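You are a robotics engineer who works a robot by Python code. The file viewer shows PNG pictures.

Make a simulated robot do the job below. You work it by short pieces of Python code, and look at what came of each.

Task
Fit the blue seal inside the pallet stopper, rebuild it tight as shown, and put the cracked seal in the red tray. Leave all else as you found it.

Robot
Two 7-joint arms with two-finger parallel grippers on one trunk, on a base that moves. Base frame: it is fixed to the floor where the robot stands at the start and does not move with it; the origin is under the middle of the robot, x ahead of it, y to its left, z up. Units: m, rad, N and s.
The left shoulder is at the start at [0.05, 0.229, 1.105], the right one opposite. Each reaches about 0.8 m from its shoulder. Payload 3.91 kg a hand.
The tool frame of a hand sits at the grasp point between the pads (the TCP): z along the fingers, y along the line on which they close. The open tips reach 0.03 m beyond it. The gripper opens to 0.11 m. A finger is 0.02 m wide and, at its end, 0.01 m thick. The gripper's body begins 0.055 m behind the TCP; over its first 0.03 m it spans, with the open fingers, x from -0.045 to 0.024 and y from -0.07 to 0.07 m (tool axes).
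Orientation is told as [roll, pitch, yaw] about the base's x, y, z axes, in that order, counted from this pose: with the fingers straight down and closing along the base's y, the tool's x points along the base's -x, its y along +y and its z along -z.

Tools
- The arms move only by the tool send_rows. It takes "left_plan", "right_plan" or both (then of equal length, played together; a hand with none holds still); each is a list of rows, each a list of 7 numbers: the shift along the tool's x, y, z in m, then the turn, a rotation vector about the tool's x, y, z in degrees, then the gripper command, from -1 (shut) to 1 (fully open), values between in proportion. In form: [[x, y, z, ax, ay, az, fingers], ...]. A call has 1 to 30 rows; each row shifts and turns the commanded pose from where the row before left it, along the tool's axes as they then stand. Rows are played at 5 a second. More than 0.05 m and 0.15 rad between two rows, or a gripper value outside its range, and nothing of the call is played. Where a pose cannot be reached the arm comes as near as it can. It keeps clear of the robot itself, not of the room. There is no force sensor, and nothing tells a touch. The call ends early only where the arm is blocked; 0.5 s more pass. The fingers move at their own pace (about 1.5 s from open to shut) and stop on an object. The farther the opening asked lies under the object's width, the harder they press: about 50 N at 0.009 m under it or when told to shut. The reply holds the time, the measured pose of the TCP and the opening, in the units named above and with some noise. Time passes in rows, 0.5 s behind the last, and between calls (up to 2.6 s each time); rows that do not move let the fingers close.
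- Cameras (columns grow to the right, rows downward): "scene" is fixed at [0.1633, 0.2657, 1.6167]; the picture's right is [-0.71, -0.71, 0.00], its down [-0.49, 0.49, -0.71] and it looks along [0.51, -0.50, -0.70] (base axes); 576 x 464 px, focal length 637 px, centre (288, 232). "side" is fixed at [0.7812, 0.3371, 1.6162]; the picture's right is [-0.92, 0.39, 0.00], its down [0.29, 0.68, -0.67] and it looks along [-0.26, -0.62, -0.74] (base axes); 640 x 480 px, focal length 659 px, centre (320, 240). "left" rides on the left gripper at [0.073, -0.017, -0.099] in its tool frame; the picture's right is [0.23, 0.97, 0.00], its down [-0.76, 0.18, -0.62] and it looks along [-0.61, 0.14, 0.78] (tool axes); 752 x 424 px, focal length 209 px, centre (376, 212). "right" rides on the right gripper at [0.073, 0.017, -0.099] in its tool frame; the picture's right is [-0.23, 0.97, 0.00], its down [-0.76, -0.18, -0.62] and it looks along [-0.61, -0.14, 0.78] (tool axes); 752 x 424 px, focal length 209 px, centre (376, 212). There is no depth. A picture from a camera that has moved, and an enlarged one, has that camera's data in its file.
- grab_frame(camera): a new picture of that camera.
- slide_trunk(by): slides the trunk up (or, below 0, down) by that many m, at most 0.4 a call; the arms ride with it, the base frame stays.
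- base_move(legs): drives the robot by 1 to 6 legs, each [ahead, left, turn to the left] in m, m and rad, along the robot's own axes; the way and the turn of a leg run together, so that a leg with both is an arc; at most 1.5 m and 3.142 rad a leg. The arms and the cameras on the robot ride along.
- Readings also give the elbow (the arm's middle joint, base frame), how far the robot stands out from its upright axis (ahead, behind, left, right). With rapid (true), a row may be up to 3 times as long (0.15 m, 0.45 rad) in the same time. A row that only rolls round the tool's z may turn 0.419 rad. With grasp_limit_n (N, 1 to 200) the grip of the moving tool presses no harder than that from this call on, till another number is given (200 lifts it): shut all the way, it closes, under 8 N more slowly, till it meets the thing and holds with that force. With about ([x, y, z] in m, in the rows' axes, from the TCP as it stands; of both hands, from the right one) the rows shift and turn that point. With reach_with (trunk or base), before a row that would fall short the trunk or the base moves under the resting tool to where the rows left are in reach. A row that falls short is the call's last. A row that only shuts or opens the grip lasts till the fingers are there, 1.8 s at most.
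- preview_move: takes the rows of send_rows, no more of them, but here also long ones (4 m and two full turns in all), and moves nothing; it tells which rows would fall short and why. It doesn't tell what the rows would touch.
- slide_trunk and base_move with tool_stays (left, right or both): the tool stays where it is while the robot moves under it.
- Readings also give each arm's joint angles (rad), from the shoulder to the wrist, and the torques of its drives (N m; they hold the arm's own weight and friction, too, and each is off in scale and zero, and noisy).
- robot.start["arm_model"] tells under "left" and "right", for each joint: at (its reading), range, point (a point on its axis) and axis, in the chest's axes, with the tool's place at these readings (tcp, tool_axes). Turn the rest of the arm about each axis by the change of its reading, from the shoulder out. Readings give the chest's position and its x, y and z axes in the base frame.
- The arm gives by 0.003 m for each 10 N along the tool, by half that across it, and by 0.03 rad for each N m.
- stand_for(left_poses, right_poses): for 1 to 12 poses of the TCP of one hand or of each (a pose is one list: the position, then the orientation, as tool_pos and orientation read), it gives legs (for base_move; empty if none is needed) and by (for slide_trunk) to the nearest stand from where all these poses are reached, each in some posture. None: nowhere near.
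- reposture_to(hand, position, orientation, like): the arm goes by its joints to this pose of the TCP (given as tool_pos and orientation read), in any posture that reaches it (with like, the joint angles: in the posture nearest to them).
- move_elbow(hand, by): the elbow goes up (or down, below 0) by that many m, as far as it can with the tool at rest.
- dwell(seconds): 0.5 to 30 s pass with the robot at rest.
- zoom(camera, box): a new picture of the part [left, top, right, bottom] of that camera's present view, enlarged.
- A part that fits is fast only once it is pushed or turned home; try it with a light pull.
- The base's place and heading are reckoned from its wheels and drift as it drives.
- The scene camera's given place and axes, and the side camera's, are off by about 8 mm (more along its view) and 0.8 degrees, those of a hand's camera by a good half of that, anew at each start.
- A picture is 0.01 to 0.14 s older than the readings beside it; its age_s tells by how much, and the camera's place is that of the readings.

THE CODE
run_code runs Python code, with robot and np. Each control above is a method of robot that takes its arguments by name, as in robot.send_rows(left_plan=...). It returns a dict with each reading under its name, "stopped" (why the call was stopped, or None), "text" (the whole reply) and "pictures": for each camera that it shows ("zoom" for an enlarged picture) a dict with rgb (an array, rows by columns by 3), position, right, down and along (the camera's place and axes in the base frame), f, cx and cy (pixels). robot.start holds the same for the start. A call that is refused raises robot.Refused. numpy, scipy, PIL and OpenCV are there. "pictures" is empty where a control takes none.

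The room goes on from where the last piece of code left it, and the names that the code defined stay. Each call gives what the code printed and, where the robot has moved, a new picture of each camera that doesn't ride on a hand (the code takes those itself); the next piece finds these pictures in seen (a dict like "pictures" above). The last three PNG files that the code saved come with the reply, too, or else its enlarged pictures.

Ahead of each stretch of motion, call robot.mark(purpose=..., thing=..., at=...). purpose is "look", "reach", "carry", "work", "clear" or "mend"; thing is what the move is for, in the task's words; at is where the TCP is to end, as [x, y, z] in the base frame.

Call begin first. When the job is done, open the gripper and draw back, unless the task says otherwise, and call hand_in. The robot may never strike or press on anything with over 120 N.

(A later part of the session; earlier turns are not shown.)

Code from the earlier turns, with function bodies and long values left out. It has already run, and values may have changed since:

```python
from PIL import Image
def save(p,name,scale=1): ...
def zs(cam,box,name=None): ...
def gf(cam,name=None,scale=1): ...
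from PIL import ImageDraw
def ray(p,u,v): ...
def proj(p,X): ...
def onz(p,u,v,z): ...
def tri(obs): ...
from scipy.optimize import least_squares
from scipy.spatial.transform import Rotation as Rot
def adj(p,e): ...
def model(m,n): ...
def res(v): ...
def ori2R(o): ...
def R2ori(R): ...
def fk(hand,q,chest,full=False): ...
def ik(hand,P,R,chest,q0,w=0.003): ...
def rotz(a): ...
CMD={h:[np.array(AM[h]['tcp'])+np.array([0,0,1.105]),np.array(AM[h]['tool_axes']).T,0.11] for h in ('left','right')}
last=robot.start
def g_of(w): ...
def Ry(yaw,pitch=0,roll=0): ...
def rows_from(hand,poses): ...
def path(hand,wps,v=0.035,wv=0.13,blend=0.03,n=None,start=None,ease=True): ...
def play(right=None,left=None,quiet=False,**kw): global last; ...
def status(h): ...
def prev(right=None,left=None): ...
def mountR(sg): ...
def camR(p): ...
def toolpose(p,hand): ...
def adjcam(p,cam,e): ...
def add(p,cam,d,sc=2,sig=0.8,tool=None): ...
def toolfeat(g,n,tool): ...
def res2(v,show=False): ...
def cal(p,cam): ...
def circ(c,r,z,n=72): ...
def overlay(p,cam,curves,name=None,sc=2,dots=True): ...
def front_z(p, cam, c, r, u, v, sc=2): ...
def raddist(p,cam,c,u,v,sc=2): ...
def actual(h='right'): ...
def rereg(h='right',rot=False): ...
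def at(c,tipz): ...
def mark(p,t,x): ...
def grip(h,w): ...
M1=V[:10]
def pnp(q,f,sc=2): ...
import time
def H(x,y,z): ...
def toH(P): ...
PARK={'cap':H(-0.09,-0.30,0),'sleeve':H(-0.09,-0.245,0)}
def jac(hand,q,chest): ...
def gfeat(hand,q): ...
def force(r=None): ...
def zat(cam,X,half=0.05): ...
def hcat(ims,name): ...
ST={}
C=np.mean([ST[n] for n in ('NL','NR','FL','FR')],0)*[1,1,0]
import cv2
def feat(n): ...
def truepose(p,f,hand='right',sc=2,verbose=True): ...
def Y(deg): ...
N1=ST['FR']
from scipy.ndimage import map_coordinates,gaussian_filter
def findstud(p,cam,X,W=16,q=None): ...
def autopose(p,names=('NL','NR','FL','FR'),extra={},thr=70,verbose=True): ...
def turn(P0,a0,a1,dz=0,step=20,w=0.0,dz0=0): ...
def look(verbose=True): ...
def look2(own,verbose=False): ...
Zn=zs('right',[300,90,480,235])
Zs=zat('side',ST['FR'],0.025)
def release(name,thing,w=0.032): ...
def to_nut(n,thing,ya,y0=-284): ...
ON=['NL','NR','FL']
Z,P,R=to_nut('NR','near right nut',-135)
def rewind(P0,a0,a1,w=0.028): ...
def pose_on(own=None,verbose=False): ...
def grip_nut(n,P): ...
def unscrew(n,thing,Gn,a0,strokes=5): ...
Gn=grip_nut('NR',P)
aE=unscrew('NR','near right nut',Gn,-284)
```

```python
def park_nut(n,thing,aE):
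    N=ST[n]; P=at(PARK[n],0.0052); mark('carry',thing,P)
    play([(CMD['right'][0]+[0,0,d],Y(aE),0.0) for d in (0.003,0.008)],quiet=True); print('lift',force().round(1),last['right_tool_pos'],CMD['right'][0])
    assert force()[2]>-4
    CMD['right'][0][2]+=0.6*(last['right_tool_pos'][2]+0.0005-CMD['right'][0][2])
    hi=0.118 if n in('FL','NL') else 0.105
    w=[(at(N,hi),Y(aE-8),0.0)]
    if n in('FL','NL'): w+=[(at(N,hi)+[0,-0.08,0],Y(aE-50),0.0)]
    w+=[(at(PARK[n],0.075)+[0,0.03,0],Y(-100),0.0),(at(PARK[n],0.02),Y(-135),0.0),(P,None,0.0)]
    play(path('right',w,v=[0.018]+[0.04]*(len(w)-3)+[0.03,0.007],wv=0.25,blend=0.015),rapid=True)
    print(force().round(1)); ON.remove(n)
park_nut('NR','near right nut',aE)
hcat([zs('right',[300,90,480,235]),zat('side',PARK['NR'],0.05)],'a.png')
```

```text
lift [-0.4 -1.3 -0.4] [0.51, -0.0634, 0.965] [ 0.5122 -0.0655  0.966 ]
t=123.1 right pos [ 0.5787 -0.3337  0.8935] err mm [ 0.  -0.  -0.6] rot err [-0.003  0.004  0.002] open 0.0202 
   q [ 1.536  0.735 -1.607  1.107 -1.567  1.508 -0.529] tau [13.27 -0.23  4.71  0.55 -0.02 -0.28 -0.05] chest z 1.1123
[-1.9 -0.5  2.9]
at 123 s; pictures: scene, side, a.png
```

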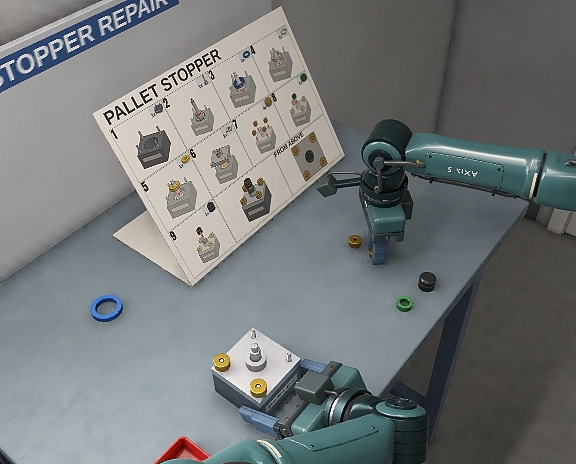

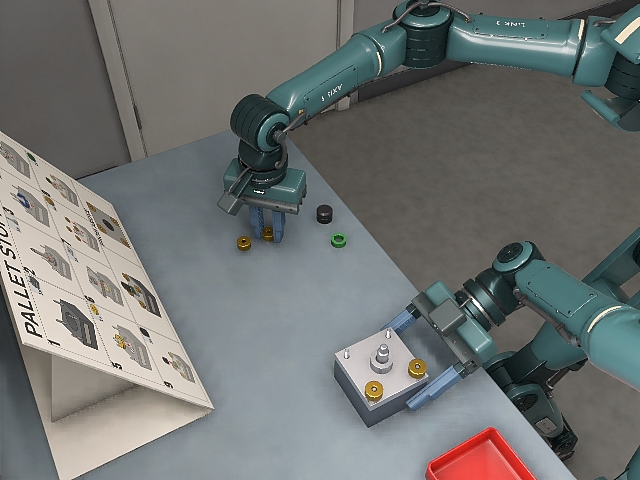

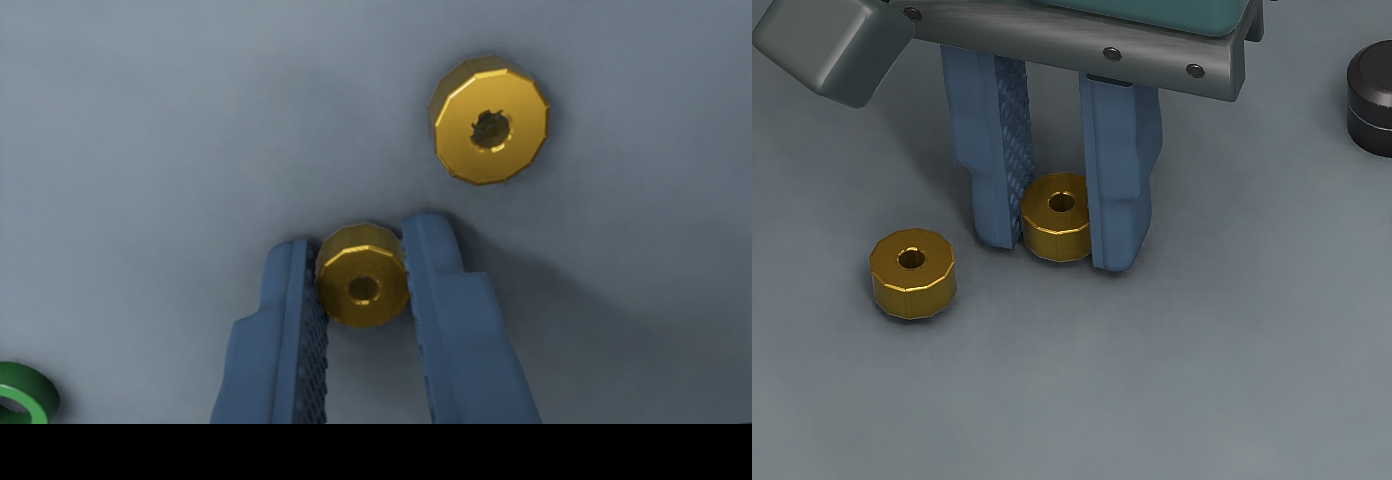

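```python
def seg(a,b,n=25): 
    t=np.linspace(0.06,0.94,n)[:,None]; return np.asarray(a)*(1-t)+np.asarray(b)*t
def handmask(p,hand='right',w=None,extra=None):
    """True where the picture is hidden by the hand's own fingers/body"""
    q=cal(p,hand);P,R=toolpose(p,hand);w=last[hand+'_opening'] if w is None else w
    m=np.zeros(p['rgb'].shape[:2],np.uint8)
    boxes=[[(-.0105,.0105),(s*(w/2),s*(w/2+.012)),(.008,.0305)] for s in(1,-1)]+[[(-.0115,.0115),(s*(w/2),s*(w/2+.018)),(-.055,.009)] for s in(1,-1)]+[[(-.023,.0235),(-.056,.056),(-.07,-.0545)]]+(extra or [])
    for b in boxes:
        X=np.array([[x,y,z] for x in b[0] for y in b[1] for z in b[2]])@R.T+P
        cv2.fillConvexPoly(m,cv2.convexHull(np.round(proj(q,X)).astype(np.int32)),1)
    return cv2.dilate(m,np.ones((7,7),np.uint8))>0
def edgepts(I,uv,nr,W,mask=None,thr=3.0):
    s=np.arange(-W-1,W+1.01,0.5); pts=uv[:,None,:]+nr[:,None,:]*s[None,:,None]; tg=np.stack([-nr[:,1],nr[:,0]],1)
    prof=sum(np.stack([map_coordinates(I[...,c],[pts[...,1]+o*tg[:,1:2]-.5,pts[...,0]+o*tg[:,0:1]-.5],order=1,mode='nearest') for c in range(3)],-1) for o in(-1.5,0,1.5))/3
    gr=np.linalg.norm(prof[:,2:]-prof[:,:-2],axis=-1); s=s[1:-1]
    sc=np.sqrt(gr)*np.exp(-0.5*(s/(W*1.0))**2); sc[:,[0,-1]]=0
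    pk=(gr>=np.roll(gr,1,1))&(gr>=np.roll(gr,-1,1)); i=np.clip((sc*pk).argmax(1),1,len(s)-2); k=np.arange(len(uv))
    a,b,c=gr[k,i-1],gr[k,i],gr[k,i+1]; off=s[i]+0.25*np.clip((a-c)/np.minimum(a-2*b+c,-1e-6),-2,2)
    ok=(b>thr)&(uv[:,0]>3)&(uv[:,1]>3)&(uv[:,0]<I.shape[1]-3)&(uv[:,1]<I.shape[0]-3)&((sc*pk).max(1)>0)
    if mask is not None: ok&=~mask[np.clip(uv[:,1].astype(int),0,I.shape[0]-1),np.clip(uv[:,0].astype(int),0,I.shape[1]-1)]
    return uv+nr*off[:,None],ok
def edgefit(views,fn,x0,prior,Ws=(9,6,4,2.5),extra=None):
    """views: list of (pic,mask); fn(x,i)->list of 2D polylines for view i"""
    x=np.array(x0,float); Is=[gaussian_filter(p['rgb'].astype(float),(0.7,0.7,0)) for p,_ in views]
    for W in Ws:
        D_=[]
        for i,(p,mask) in enumerate(views):
            cs=fn(x,i); uv=np.vstack(cs); tg=np.vstack([np.gradient(c,axis=0) for c in cs]); tg/=np.linalg.norm(tg,axis=1)[:,None]+1e-9
            nr=np.stack([-tg[:,1],tg[:,0]],1); e,ok=edgepts(Is[i],uv,nr,W,mask); D_.append((e,nr,ok))
        def rr(y):
            r=np.concatenate([(((np.vstack(fn(y,i))-e)*nr).sum(1))[ok] for i,(e,nr,ok) in enumerate(D_)]); c=max(0.7,W/4)
            r=np.sign(r)*c*np.sqrt(np.log1p((r/c)**2))/1.5
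            return np.r_[r,(y-x0)/prior,extra(y) if extra else []]
        x=least_squares(rr,x,x_scale=prior,max_nfev=25).x
    r=np.concatenate([(((np.vstack(fn(x,i))-e)*nr).sum(1))[ok] for i,(e,nr,ok) in enumerate(D_)])
    return x,(int((np.abs(r)<1).sum()),len(r)),D_
HA=M1[8];HH=M1[4];HCV=M1[5]
def box_edges(campos,cover=True):
    cs=[];c=[(-1,-1),(1,-1),(1,1),(-1,1)];h=toH(campos)
    for i in range(4):
        a=np.array(c[i])*HA;b=np.array(c[(i+1)%4])*HA;nrm=(a+b)/2/HA;vis=nrm@h[:2]>HA+0.004
        cs.append(seg(H(*a,HCV if cover else HH),H(*b,HCV if cover else HH)))
        if vis:
            if cover: cs.append(seg(H(*a,HH),H(*b,HH)))
            cs.append(seg(H(*a,0),H(*b,0)))
    return cs
def edgepose(p,curves=None,hand='right',extra_mask=None,studs=(),name=None,verbose=True,cover=True,Ws=(10,6,4,2.5)):
    P0_,R0_=toolpose(p,hand); q=cal(p,hand); Rr_=ori2R(last[hand+'_orientation']); dR=0.5*Rot.from_matrix(Rr_@R0_.T).as_rotvec()
    dP=0.5*(np.array(last[hand+'_tool_pos'])-P0_)
    curves=curves or box_edges(q['position'],cover)
    f={}
    for n in studs:
        c,s=findstud(p,hand,ST[n])
        if s>60: f[n]=c
    ex=(lambda y: np.concatenate([(proj(adj(q,y),ST[n])-c)/0.4 for n,c in f.items()])) if f else None
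    def fn(y,i):
        q2=adj(q,y); return [proj(q2,c) for c in curves]
    e,inl,D_=edgefit([(p,handmask(p,hand,extra=extra_mask))],fn,np.r_[dP,dR],np.r_[[.0015]*3,[.0012]*3],extra=ex,Ws=Ws)
    Re=Rot.from_rotvec(e[3:]).as_matrix(); P=np.array(q['position'])+e[:3]+Re@(P0_-q['position']); R=Re@R0_
    if verbose: print('true',P,'true-CMD',((P-CMD[hand][0])*1000).round(1),'true-read',((P-last[hand+'_tool_pos'])*1000).round(1),'rot',Rot.from_matrix(R@CMD[hand][1].T).as_rotvec().round(3),'inl',inl,list(f))
    if name: drawfit(p,fn(e,0),D_[0]).save(name)
    edgepose.q=adj(q,e)
    return P,R
def drawfit(p,cs,D=None,sc=1):
    im=Image.fromarray(p['rgb']).resize((p['rgb'].shape[1]*sc,p['rgb'].shape[0]*sc),Image.LANCZOS);d=ImageDraw.Draw(im);uv=np.vstack(cs)
    for k,(u,v) in enumerate(uv):
        good=D is None or (D[2][k] and abs((uv[k]-D[0][k])@D[1][k])<1)
        d.rectangle([u*sc-1,v*sc-1,u*sc,v*sc],fill='lime' if good else 'red')
    return im
release('NR','near right nut')
Z,P,R=to_nut('FL','far left nut',-135)
P,R=edgepose(Z,name='a.png'); P,R=edgepose(Z,studs=ON)
```

```text
t=127.3 right pos [0.567  0.0056 0.9689] err mm [0.  2.5 0. ] rot err [-0.004  0.003  0.004] open 0.0314 
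   q [ 1.663  0.005 -1.592  0.88  -1.487  1.618  2.574] tau [15.43  0.89  4.34  0.17 -0.08 -0.03 -0.04] chest z 1.1157
{'NL': [1169.0, 379.0], 'FL': [771.0, 562.0]}
true [0.5671 0.0051 0.9674] true-CMD [ 0.2  2.  -1.5] true-read [ 0.1 -0.5 -1.5] rot-CMD [-0.004   0.0024  0.0023] rms 0.5
true [0.567  0.0051 0.967 ] true-CMD [-0.   2.  -1.9] true-read [-0.  -0.5 -1.9] rot [-0.004  0.002  0.002] inl (52, 57) []
true [0.5671 0.0051 0.9671] true-CMD [ 0.1  2.  -1.7] true-read [ 0.1 -0.5 -1.8] rot [-0.004  0.003  0.001] inl (54, 58) ['NL', 'FL']
at 127 s; pictures: scene, side, a.png
```

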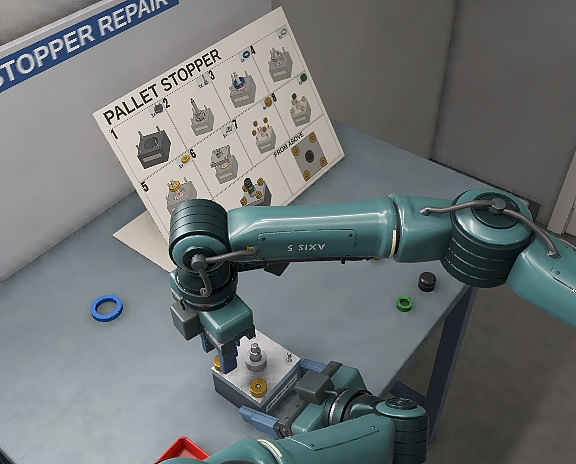

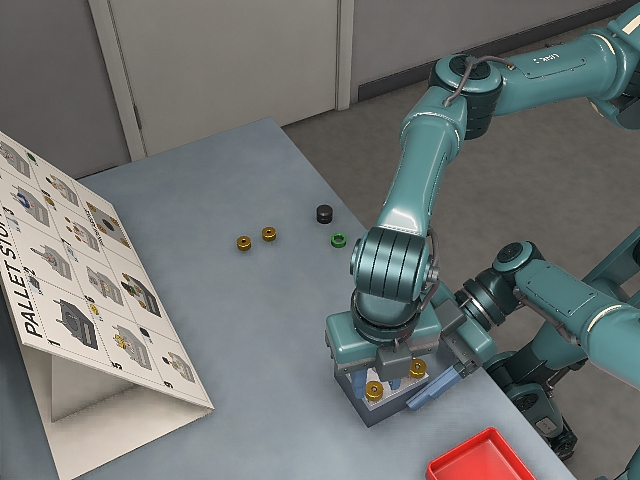

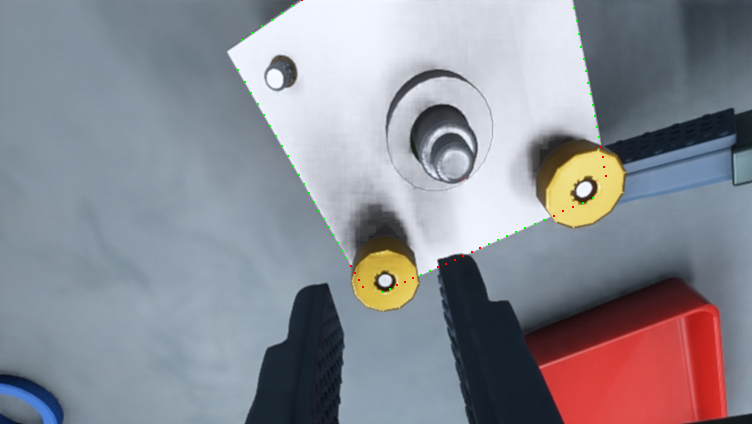

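```python
def corr(P,k): CMD['right'][0]=CMD['right'][0]+np.asarray(k)*(P-CMD['right'][0])
BOX=[230,50,530,235]
def grip_nut(n,P):
    Gn=at(ST[n],0.0615); corr(P,0.4); Rr=CMD['right'][1]
    play(path('right',[(Gn,None,0.029)],v=0.008),quiet=True)
    P,R=edgepose(zs('right',BOX),studs=ON)
    assert np.abs(P-Gn).max()<0.0025
    corr(P,0.7)
    play([(Gn,Rr,0.026),(Gn,Rr,0.0)]); return Gn
Gn=grip_nut('FL',P)
aE=unscrew('FL','far left nut',Gn,-284)
Z=zs('right',BOX);P,R=edgepose(Z,studs=['NL'],name='a.png')
```

```text
true [0.5672 0.0038 0.9492] true-CMD [ 0.3  0.7 -1.2] true-read [ 0.9 -0.2 -1. ] rot [-0.    -0.    -0.002] inl (43, 59) ['NL', 'FL']
t=129.2 right pos [0.5655 0.0042 0.9505] err mm [-1.5  1.1  0.1] rot err [ 0.     0.001 -0.   ] open 0.02 
   q [ 1.635  0.017 -1.602  0.897 -1.501  1.588  2.583] tau [16.73  1.01  4.58 -0.5  -0.59 -0.17  0.02] chest z 1.1157
range -301.56611431516205 28.433885684837946
312 [1.7 1.4 1.3] [0.5671, 0.0026, 0.9505] 0.02 -0.05 -2.873
642 [ 0.5  0.9 -2.5] [0.5652, 0.0043, 0.953] 0.02 -0.07 -2.869
972 [-0.7 -0.1 -2.3] [0.5655, 0.0044, 0.9535] 0.0205 0.02 -2.869
1302 [-0.6  0.4  1.1] [0.5656, 0.0033, 0.9553] 0.0202 0.02 -2.864
1632 [-2.4 -1.9  1.9] [0.5668, 0.003, 0.9583] 0.0205 -0.01 -2.875
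true [0.567  0.0026 0.9575] true-CMD [ 0.1 -0.5 -0.5] true-read [ 0.2 -0.4 -0.8] rot [0.    0.003 0.002] inl (51, 55) ['NL']
at 163 s; pictures: scene, side, a.png
```

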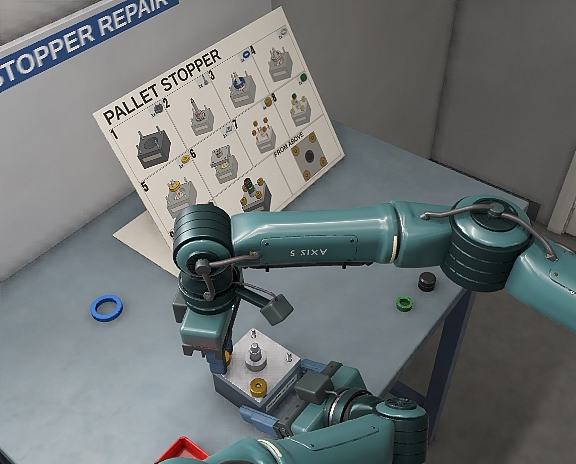

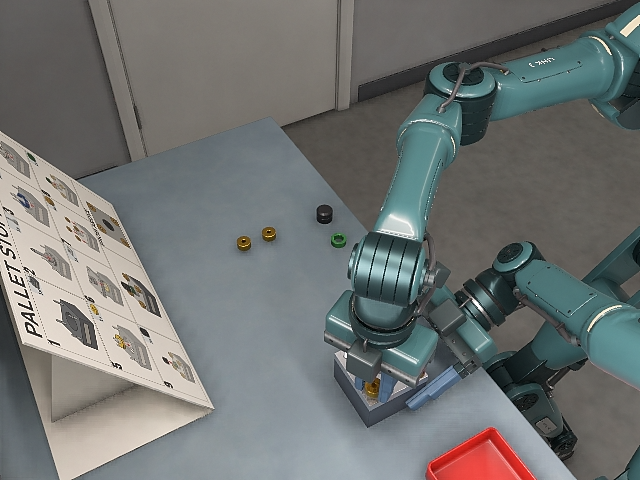

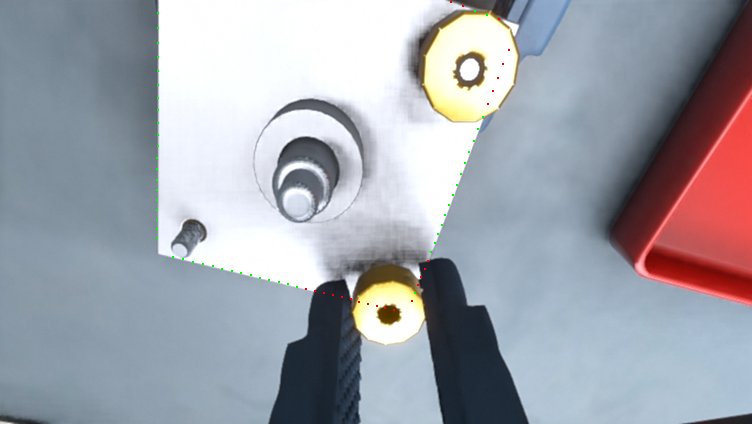

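```python
park_nut('FL','far left nut',aE)
assert abs(last['right_tool_pos'][2]-0.894)<0.002
release('FL','far left nut')
Z,P,R=to_nut('NL','near left nut',-135)
P,R=edgepose(Z,studs=ON,name='a.png')
print(robot.preview_move(right_plan=[[0,0,0.0185,0,0,0,-0.5]]+[[0,0,0,0,0,-20,-0.5]]*16)['text'])
```

```text
lift [-5.5 -3.6  1.4] [0.5669, 0.0028, 0.9669] [0.567  0.0031 0.966 ]
t=167.2 right pos [ 0.5333 -0.3387  0.8954] err mm [-0.6  0.   1.3] rot err [-0.002  0.002 -0.001] open 0.0205 
   q [ 1.559  0.897 -1.627  1.377 -1.567  1.508 -0.417] tau [11.16 -0.94  5.16  0.32  0.05 -0.31 -0.07] chest z 1.1079
[-4.6 -1.2  5. ]
t=171.8 right pos [ 0.5043 -0.0049  0.9672] err mm [-0.9 -1.1 -1.7] rot err [-0.003  0.001 -0.003] open 0.0312 
   q [ 1.71   0.183 -1.635  1.306 -1.426  1.573  2.822] tau [14.65  0.17  5.21  0.13 -0.06  0.02  0.  ] chest z 1.1129
{'NL': [776.0, 581.0]}
true [ 0.5051 -0.0054  0.967 ] true-CMD [-0.1 -1.7 -1.9] true-read [ 0.8 -0.5 -0.2] rot-CMD [-0.0019  0.0025 -0.0025] rms 0.06
true [ 0.5052 -0.0054  0.9668] true-CMD [ 0.  -1.6 -2.1] true-read [ 0.9 -0.5 -0.4] rot [-0.002  0.003 -0.003] inl (88, 131) ['NL']
every row is in reach
at 172 s; pictures: scene, side, a.png
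```

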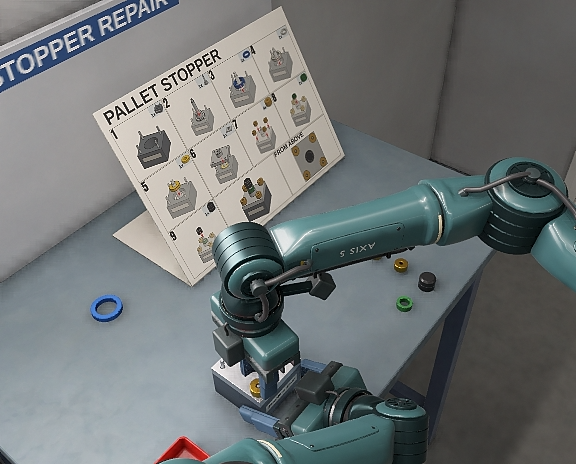

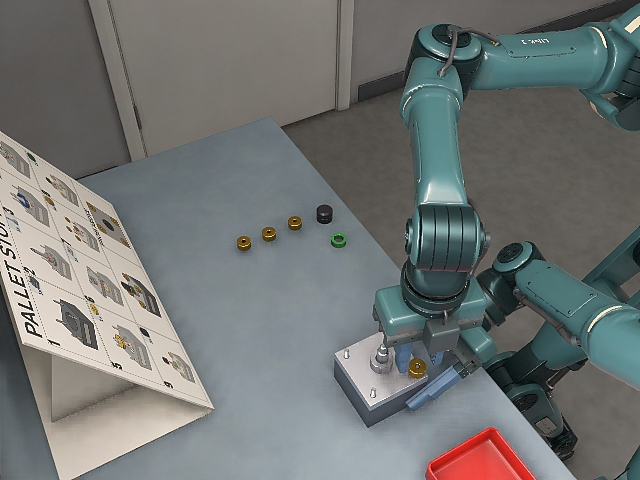

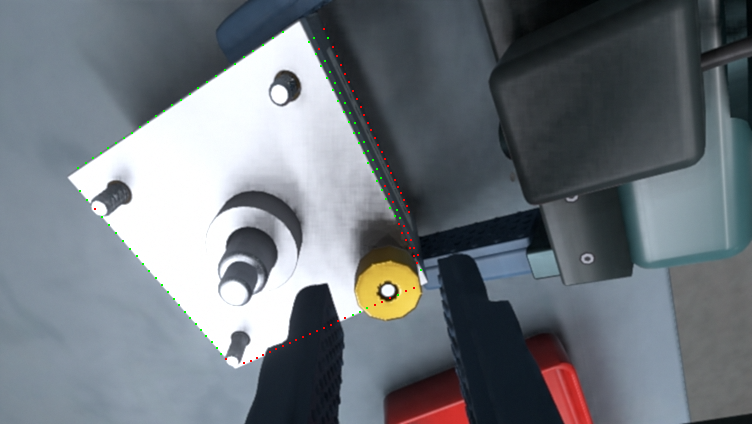

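```python
Gn=grip_nut('NL',P)
aE=unscrew('NL','near left nut',Gn,-284)
Z=zs('right',BOX);P,R=edgepose(Z,name='a.png')
```

```text
true [ 0.5056 -0.0045  0.9497] true-CMD [ 0.4 -0.8 -0.7] true-read [ 0.7 -0.6 -1.6] rot [-0.001  0.002 -0.001] inl (99, 125) ['NL']
t=173.8 right pos [ 0.5047 -0.0038  0.9511] err mm [-0.5 -0.   0.7] rot err [-0.001  0.004 -0.   ] open 0.0204 
   q [ 1.684  0.178 -1.651  1.306 -1.445  1.546  2.824] tau [15.25 -0.5   6.29 -0.08 -0.04 -0.58  0.01] chest z 1.1129
range -287.75783145250927 42.242168547490735
326 [-2.  -1.  -4.8] [0.5049, -0.0036, 0.9505] 0.0204 -0.08 -2.862
656 [ 0.  -4.3  1.6] [0.5055, -0.0024, 0.9543] 0.0204 -0.1 -2.862
986 [-2.5 -3.6  2.4] [0.5033, -0.0029, 0.9529] 0.0204 -0.04 -2.862
1316 [-2.8 -2.7 -0.2] [0.5047, -0.0028, 0.9551] 0.0201 0.02 -2.866
1646 [ 1.  -1.2 -0.1] [0.5046, -0.0018, 0.9584] 0.0206 0.04 -2.868
true [ 0.5056 -0.0033  0.958 ] true-CMD [ 0.4  0.5 -0. ] true-read [ 1.  -1.5 -0.4] rot [-0.004 -0.002  0.006] inl (116, 123) []
at 207 s; pictures: scene, side, a.png
```

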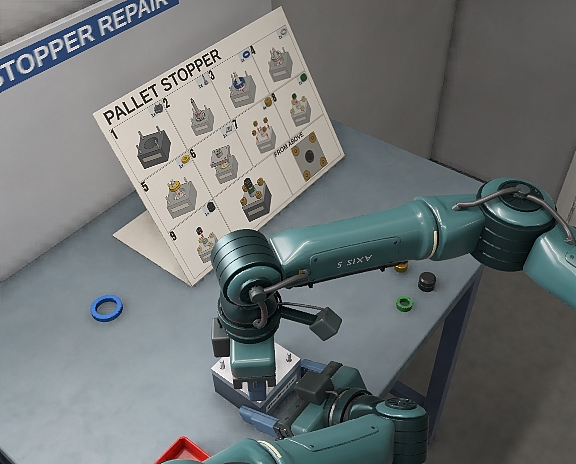

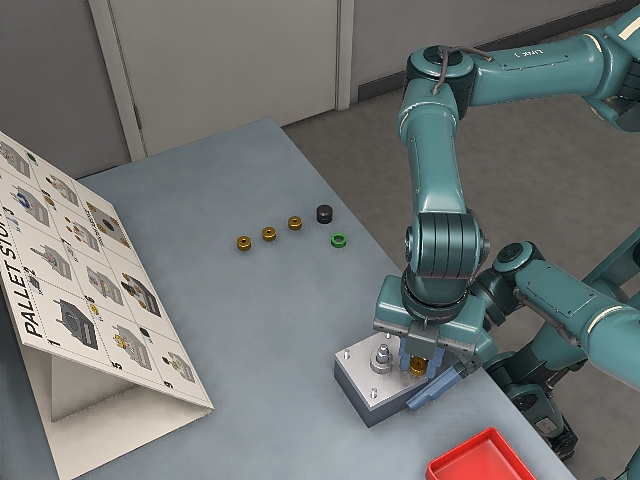

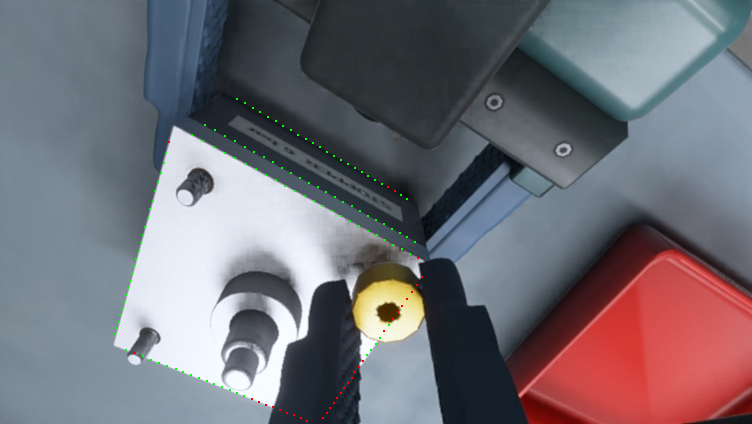

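```python
n='NL';N=ST[n]; P=at(PARK[n],0.0064); mark('carry','near left nut',P)
play(path('right',[(at(N,0.085),Y(aE),0.0),(at(N,0.12),Y(aE-8),0.0),(at(N,0.12)+[0.01,-0.09,0],Y(10),0.0),(at(PARK[n],0.075)+[0,0.03,0],Y(-20),0.0),(at(PARK[n],0.02),Y(-30),0.0),(P,None,0.0)],v=[0.007,0.018,0.04,0.04,0.03,0.007],wv=0.135,blend=0.015))
print(force().round(1)); ON.remove(n)
Zsc=zs('scene',[200,315,320,430]); Zsd=zs('side',[320,315,440,430])
hcat([overlay(Zsc,'scene',[ST[n] for n in ST]+box_edges(cal(Zsc,'scene')['position']),sc=1),overlay(Zsd,'side',[ST[n] for n in ST]+box_edges(cal(Zsd,'side')['position']),sc=1)],'a.png')
save(zs('right',[300,90,480,235]),'b.png')
```

```text
t=211.4 right pos [ 0.529  -0.2911  0.8965] err mm [0.1 2.9 1.2] rot err [-0.004  0.003 -0.   ] open 0.0206 
   q [ 1.503  0.84  -1.552  1.445 -1.613  1.538 -2.122] tau [13.13 -0.09  5.44  0.78 -0.09 -0.06 -0.02] chest z 1.1121
[-1.5 -0.7  0.8]
at 211 s; pictures: scene, side, a.png, b.png
```

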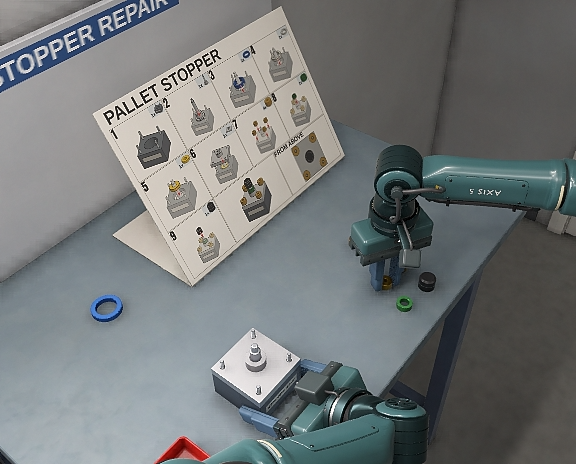

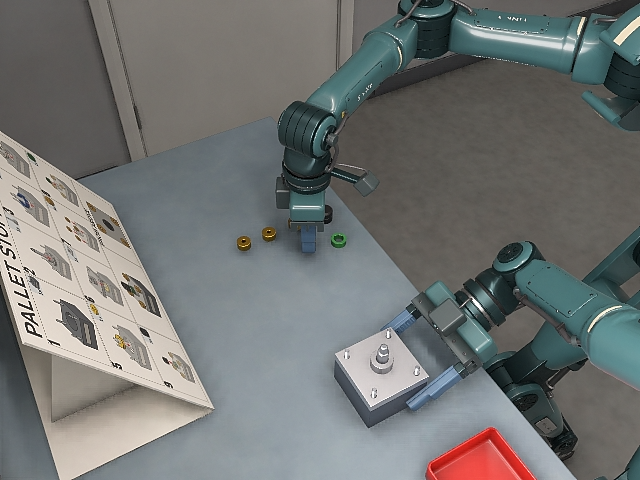

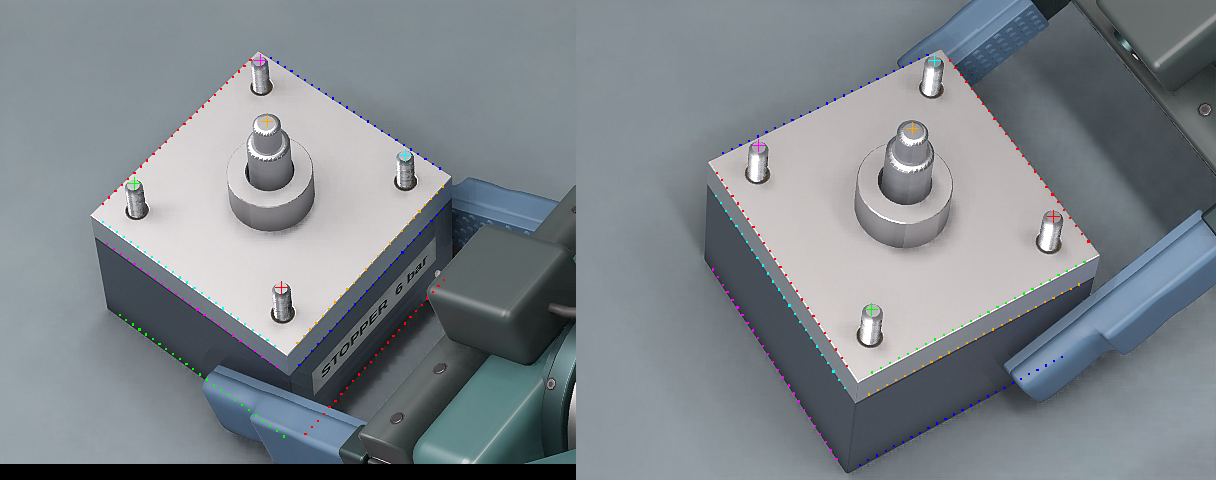

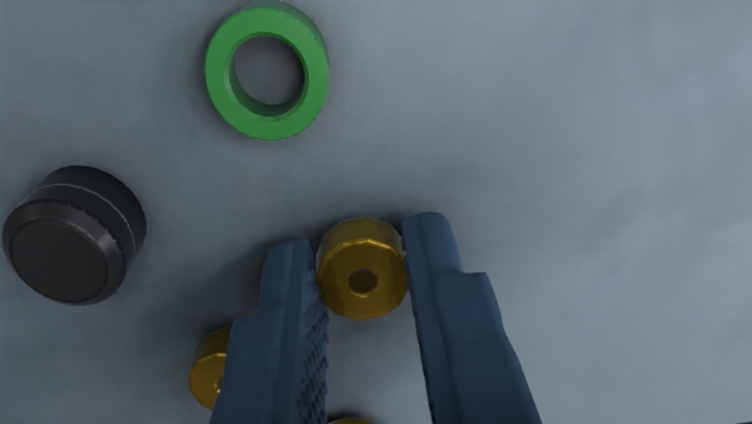

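```python
release('NL','near left nut',w=0.03)
Pc=CMD['right'][0].copy()
G=at(C,0.045); mark('reach','cover',G)
play(path('right',[(Pc+[0,0,0.045],Y(-28),0.034),(at(C,0.118)+[0,-0.11,0],Y(-12),0.08),(at(C,0.12),Y(0),0.10),(at(C,0.07),Y(0),0.10)],v=[0.025,0.038,0.03,0.018],blend=0.02))
Z=zs('right',BOX);P,R=edgepose(Z,name='a.png')
```

```text
t=215.3 right pos [ 0.5379 -0.0304  0.9609] err mm [-1.7  0.8  2. ] rot err [-0.002 -0.001 -0.002] open 0.0993 
   q [ 1.613  0.194 -1.491  1.18  -1.569  1.669 -2.265] tau [14.68 -0.47  5.12  0.17  0.   -0.02  0.03] chest z 1.1079
true [ 0.5376 -0.0322  0.9597] true-CMD [-1.9 -1.1  0.8] true-read [-0.3 -1.8 -1.2] rot [-0.001 -0.002 -0.003] inl (103, 105) []
at 215 s; pictures: scene, side, a.png
```

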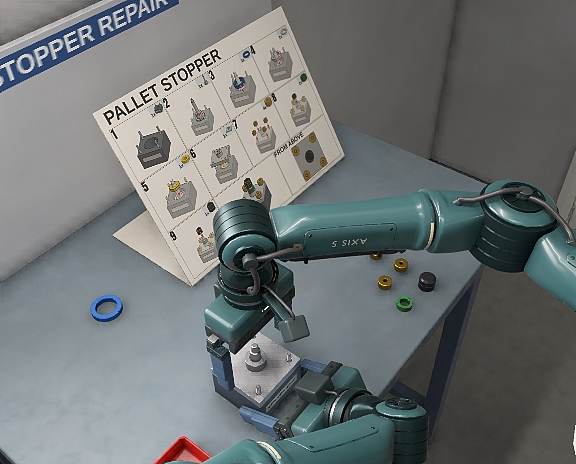

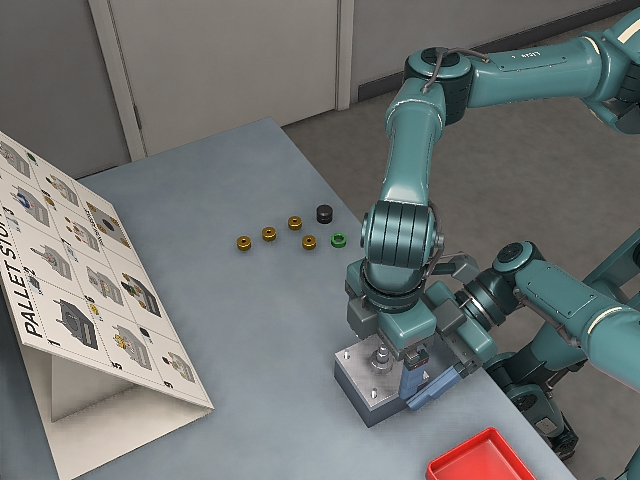

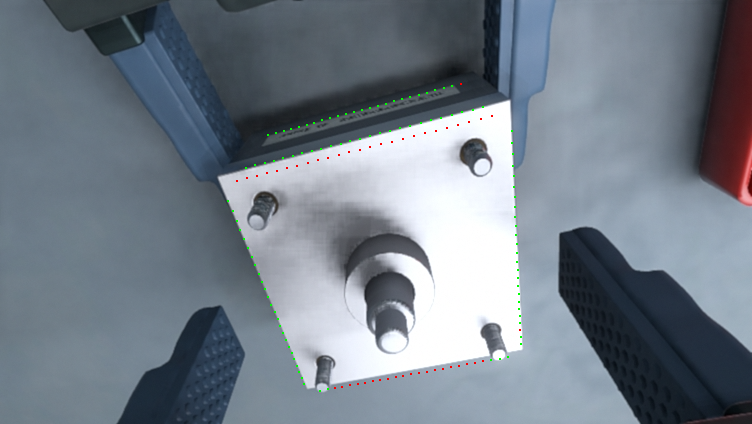

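```python
def gradimg(p,s=1.2):
    I=p['rgb'].astype(float); gx=np.stack([gaussian_filter(I[...,c],s,order=(0,1)) for c in range(3)],-1);gy=np.stack([gaussian_filter(I[...,c],s,order=(1,0)) for c in range(3)],-1)
    return gx,gy
def edgescore(G_,mask,cs):
    uv=np.vstack(cs); tg=np.vstack([np.gradient(c,axis=0) for c in cs]); tg/=np.linalg.norm(tg,axis=1)[:,None]+1e-9
    Hh,Ww=G_[0].shape[:2]; u=np.clip(uv[:,0].astype(int),0,Ww-1);v=np.clip(uv[:,1].astype(int),0,Hh-1)
    ok=(uv[:,0]>0)&(uv[:,1]>0)&(uv[:,0]<Ww)&(uv[:,1]<Hh)
    if mask is not None: ok&=~mask[v,u]
    g_=np.linalg.norm(G_[0][v,u]*-tg[:,1:2]+G_[1][v,u]*tg[:,0:1],axis=1)
    return (np.sqrt(g_)*ok).sum()
def edgepose(p,curves=None,hand='right',extra_mask=None,studs=(),name=None,verbose=True,cover=True,rng=0.004):
    P0_,R0_=toolpose(p,hand); q=cal(p,hand); Rr_=ori2R(last[hand+'_orientation']); dR=0.5*Rot.from_matrix(Rr_@R0_.T).as_rotvec()
    dP=0.5*(np.array(last[hand+'_tool_pos'])-P0_)
    curves=curves or box_edges(q['position'],cover); mask=handmask(p,hand,extra=extra_mask)
    f={}
    for n in studs:
        c,s=findstud(p,hand,ST[n])
        if s>60: f[n]=c
    ex=(lambda y: np.concatenate([(proj(adj(q,y),ST[n])-c)/0.4 for n,c in f.items()])) if f else None
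    def fn(y,i):
        q2=adj(q,y); return [proj(q2,c) for c in curves]
    G_=gradimg(p); q1=adj(q,np.r_[dP,dR]); best=(-1,None)
    for dx in np.arange(-rng,rng+1e-6,0.0005):
        for dy in np.arange(-rng,rng+1e-6,0.0005):
            for dz in (-0.0024,-0.0012,0,0.0012):
                d=np.array([dx,dy,dz]); s=edgescore(G_,mask,[proj(q1,c-d) for c in curves])*(1-0.004*(d@d)/1e-6)
                if s>best[0]: best=(s,d)
    e,inl,D_=edgefit([(p,mask)],fn,np.r_[dP+best[1],dR],np.r_[[.002]*3,[.0012]*3],extra=ex,Ws=(4,3,2.5))
    Re=Rot.from_rotvec(e[3:]).as_matrix(); P=np.array(q['position'])+e[:3]+Re@(P0_-q['position']); R=Re@R0_
    if verbose: print('true',P,'true-CMD',((P-CMD[hand][0])*1000).round(1),'true-read',((P-last[hand+'_tool_pos'])*1000).round(1),'rot',Rot.from_matrix(R@CMD[hand][1].T).as_rotvec().round(3),'inl',inl,list(f))
    if name: drawfit(p,fn(e,0),D_[0]).save(name)
    edgepose.q=adj(q,e)
    return P,R
t0=time.time();P,R=edgepose(Z,name='a.png');print(time.time()-t0)
```

```text
true [ 0.5405 -0.032   0.9593] true-CMD [ 0.9 -0.8  0.4] true-read [ 2.6 -1.6 -1.6] rot [-0.001 -0.002 -0.003] inl (130, 144) []
1.76041579246521
at 215 s; pictures: a.png
```

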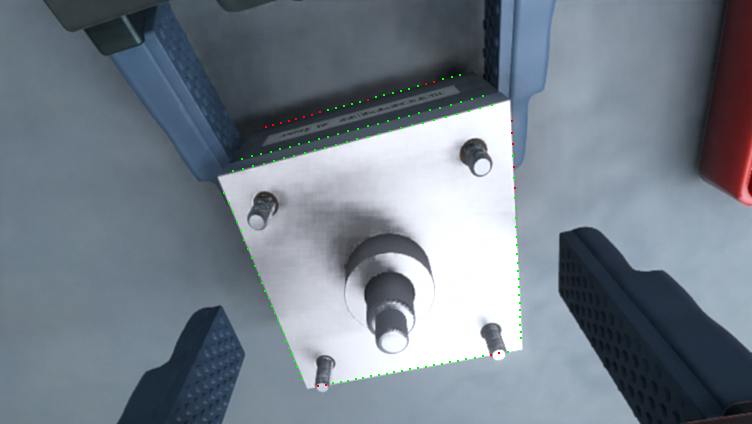

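```python
corr(P,0.6); G=at(C,0.0455)
play(path('right',[(G,None,0.094)],v=0.009),quiet=True)
P,R=edgepose(zs('right',BOX)); assert np.abs(P-G).max()<0.002; corr(P,0.7)
play([(G,Y(0),0.09),(G,Y(0),0.0)])
Zcov=zs('right',BOX);Pcov,Rcov=edgepose(Zcov)
mark('carry','cover',at(H(0.035,-0.215,0),0.003))
play([(G+[0,0,d],Y(0),0.0) for d in (0.002,0.005,0.009)]);print(force())
Zb=zs('right',BOX); hcat([Zcov,Zb],'a.png'); hcat([zs('side',[320,315,440,430]),zs('left',[280,90,480,270])],'b.png')
```

```text
true [ 0.5391 -0.0306  0.9332] true-CMD [-0.5  0.6 -1.2] true-read [ 1.1  0.  -1.1] rot [-0.002 -0.002 -0.003] inl (109, 127) []
t=218.5 right pos [ 0.5387 -0.0298  0.9362] err mm [-0.9  1.4  1.8] rot err [-0.003  0.001 -0.002] open 0.0832 
   q [ 1.573  0.195 -1.511  1.189 -1.593  1.63  -2.258] tau [16.32  0.09  6.01  0.46 -0.03 -0.16  0.  ] chest z 1.1079
true [ 0.5392 -0.0313  0.9342] true-CMD [-0.4 -0.1 -0.2] true-read [ 0.5 -1.5 -2. ] rot [-0.003  0.    -0.003] inl (94, 116) []
t=219.6 right pos [ 0.5388 -0.0303  0.9463] err mm [-0.8  0.9  2.9] rot err [-0.003  0.001 -0.002] open 0.0832 
   q [ 1.59   0.194 -1.503  1.187 -1.583  1.646 -2.258] tau [16.5  -0.12  5.99  0.68  0.04  0.03  0.  ] chest z 1.1079
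[-0.4934 -0.5638 -2.1719]
at 220 s; pictures: scene, side, a.png, b.png
```

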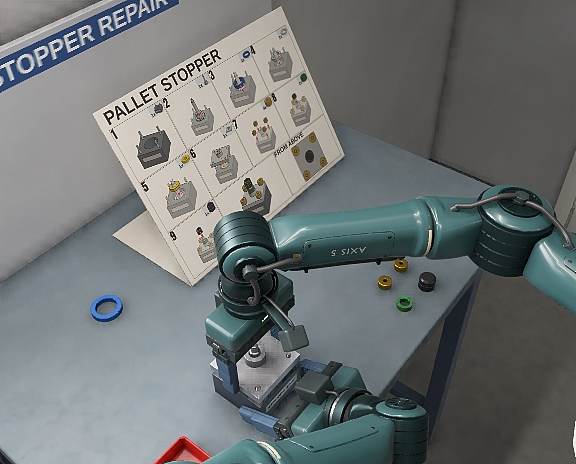

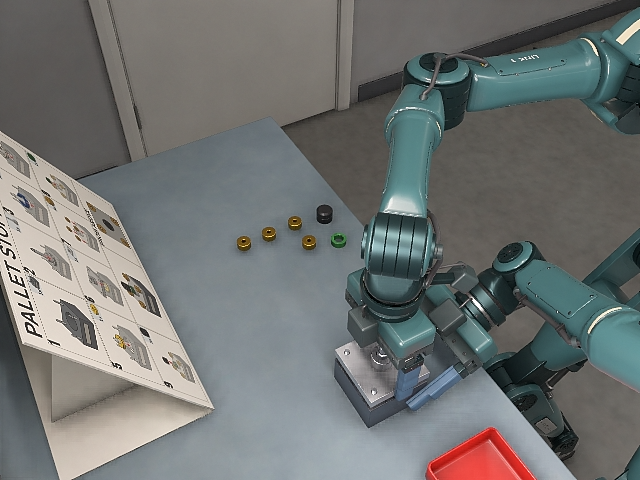

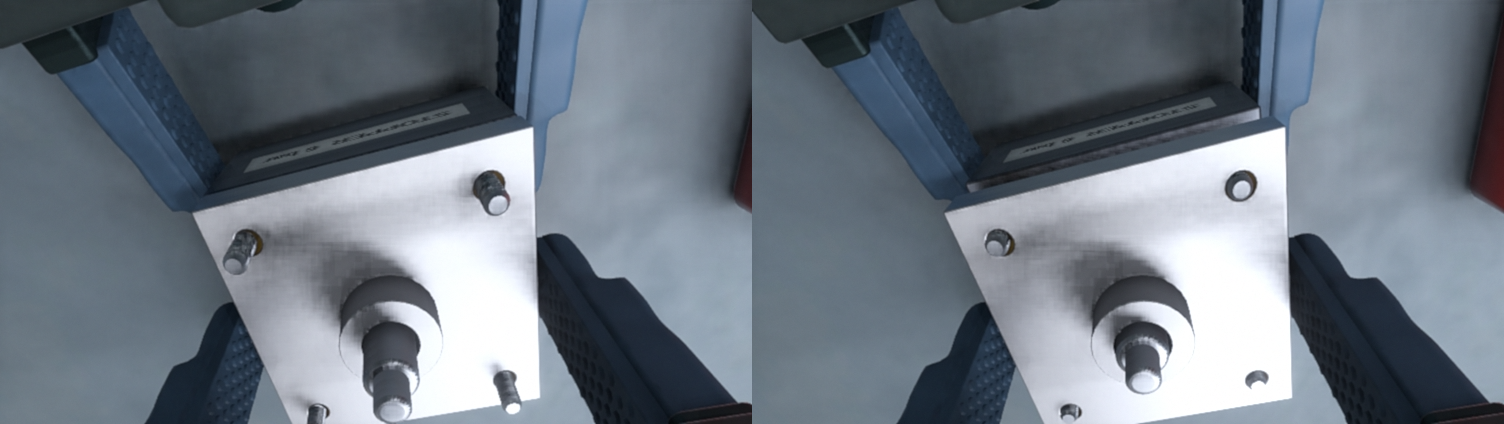

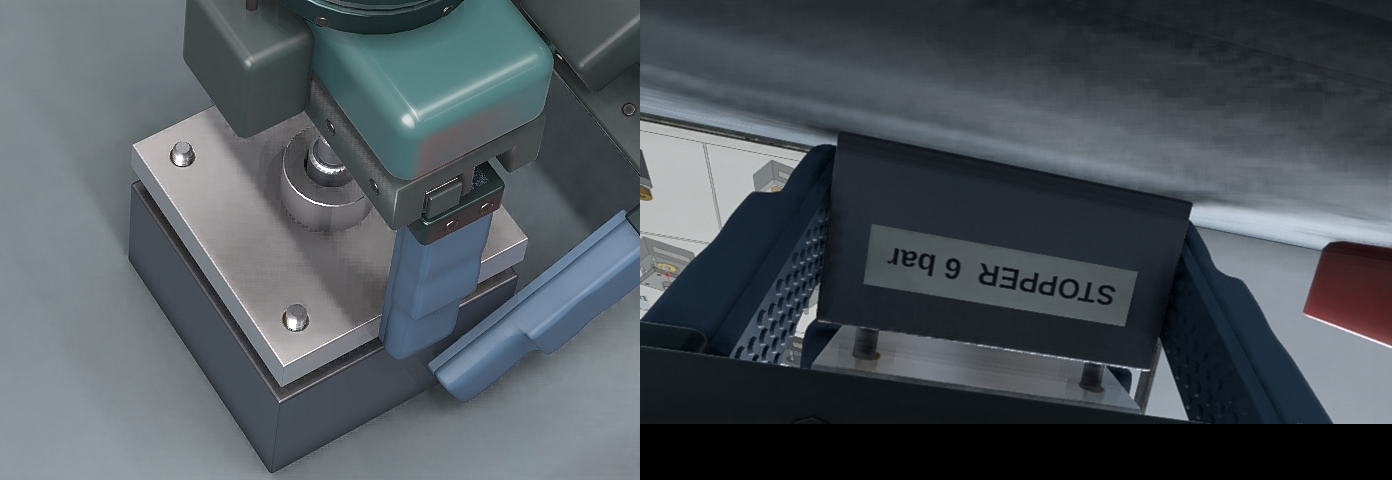

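```python
PARK['cover']=H(0.042,-0.215,0); P=at(PARK['cover'],0.0022)
play(path('right',[(at(C,0.095),None,0.0),(at(C,0.132),None,0.0),(at(PARK['cover'],0.118)+[-0.01,0.06,0],None,0.0),(at(PARK['cover'],0.06),None,0.0),(at(PARK['cover'],0.02),None,0.0),(P,None,0.0)],v=[0.012,0.02,0.035,0.03,0.02,0.007],blend=0.018))
print(force().round(1))
Zsc=zs('scene',[210,320,310,410]); Zsd=zs('side',[325,320,435,410])
save(Zsc,'a.png',2);save(Zsd,'b.png',2); save(zs('right',BOX),'c.png')
```

```text
t=223.7 right pos [ 0.6038 -0.2387  0.8919] err mm [-1.6  1.4  0.8] rot err [-0.003  0.001 -0.002] open 0.0832 
   q [ 1.501  0.51  -1.513  1.005 -1.637  1.559 -2.758] tau [16.46 -0.21  5.2   0.48 -0.02 -0.02  0.  ] chest z 1.1079
[-5.7 -0.7  1. ]
at 224 s; pictures: scene, side, a.png, b.png, c.png
```

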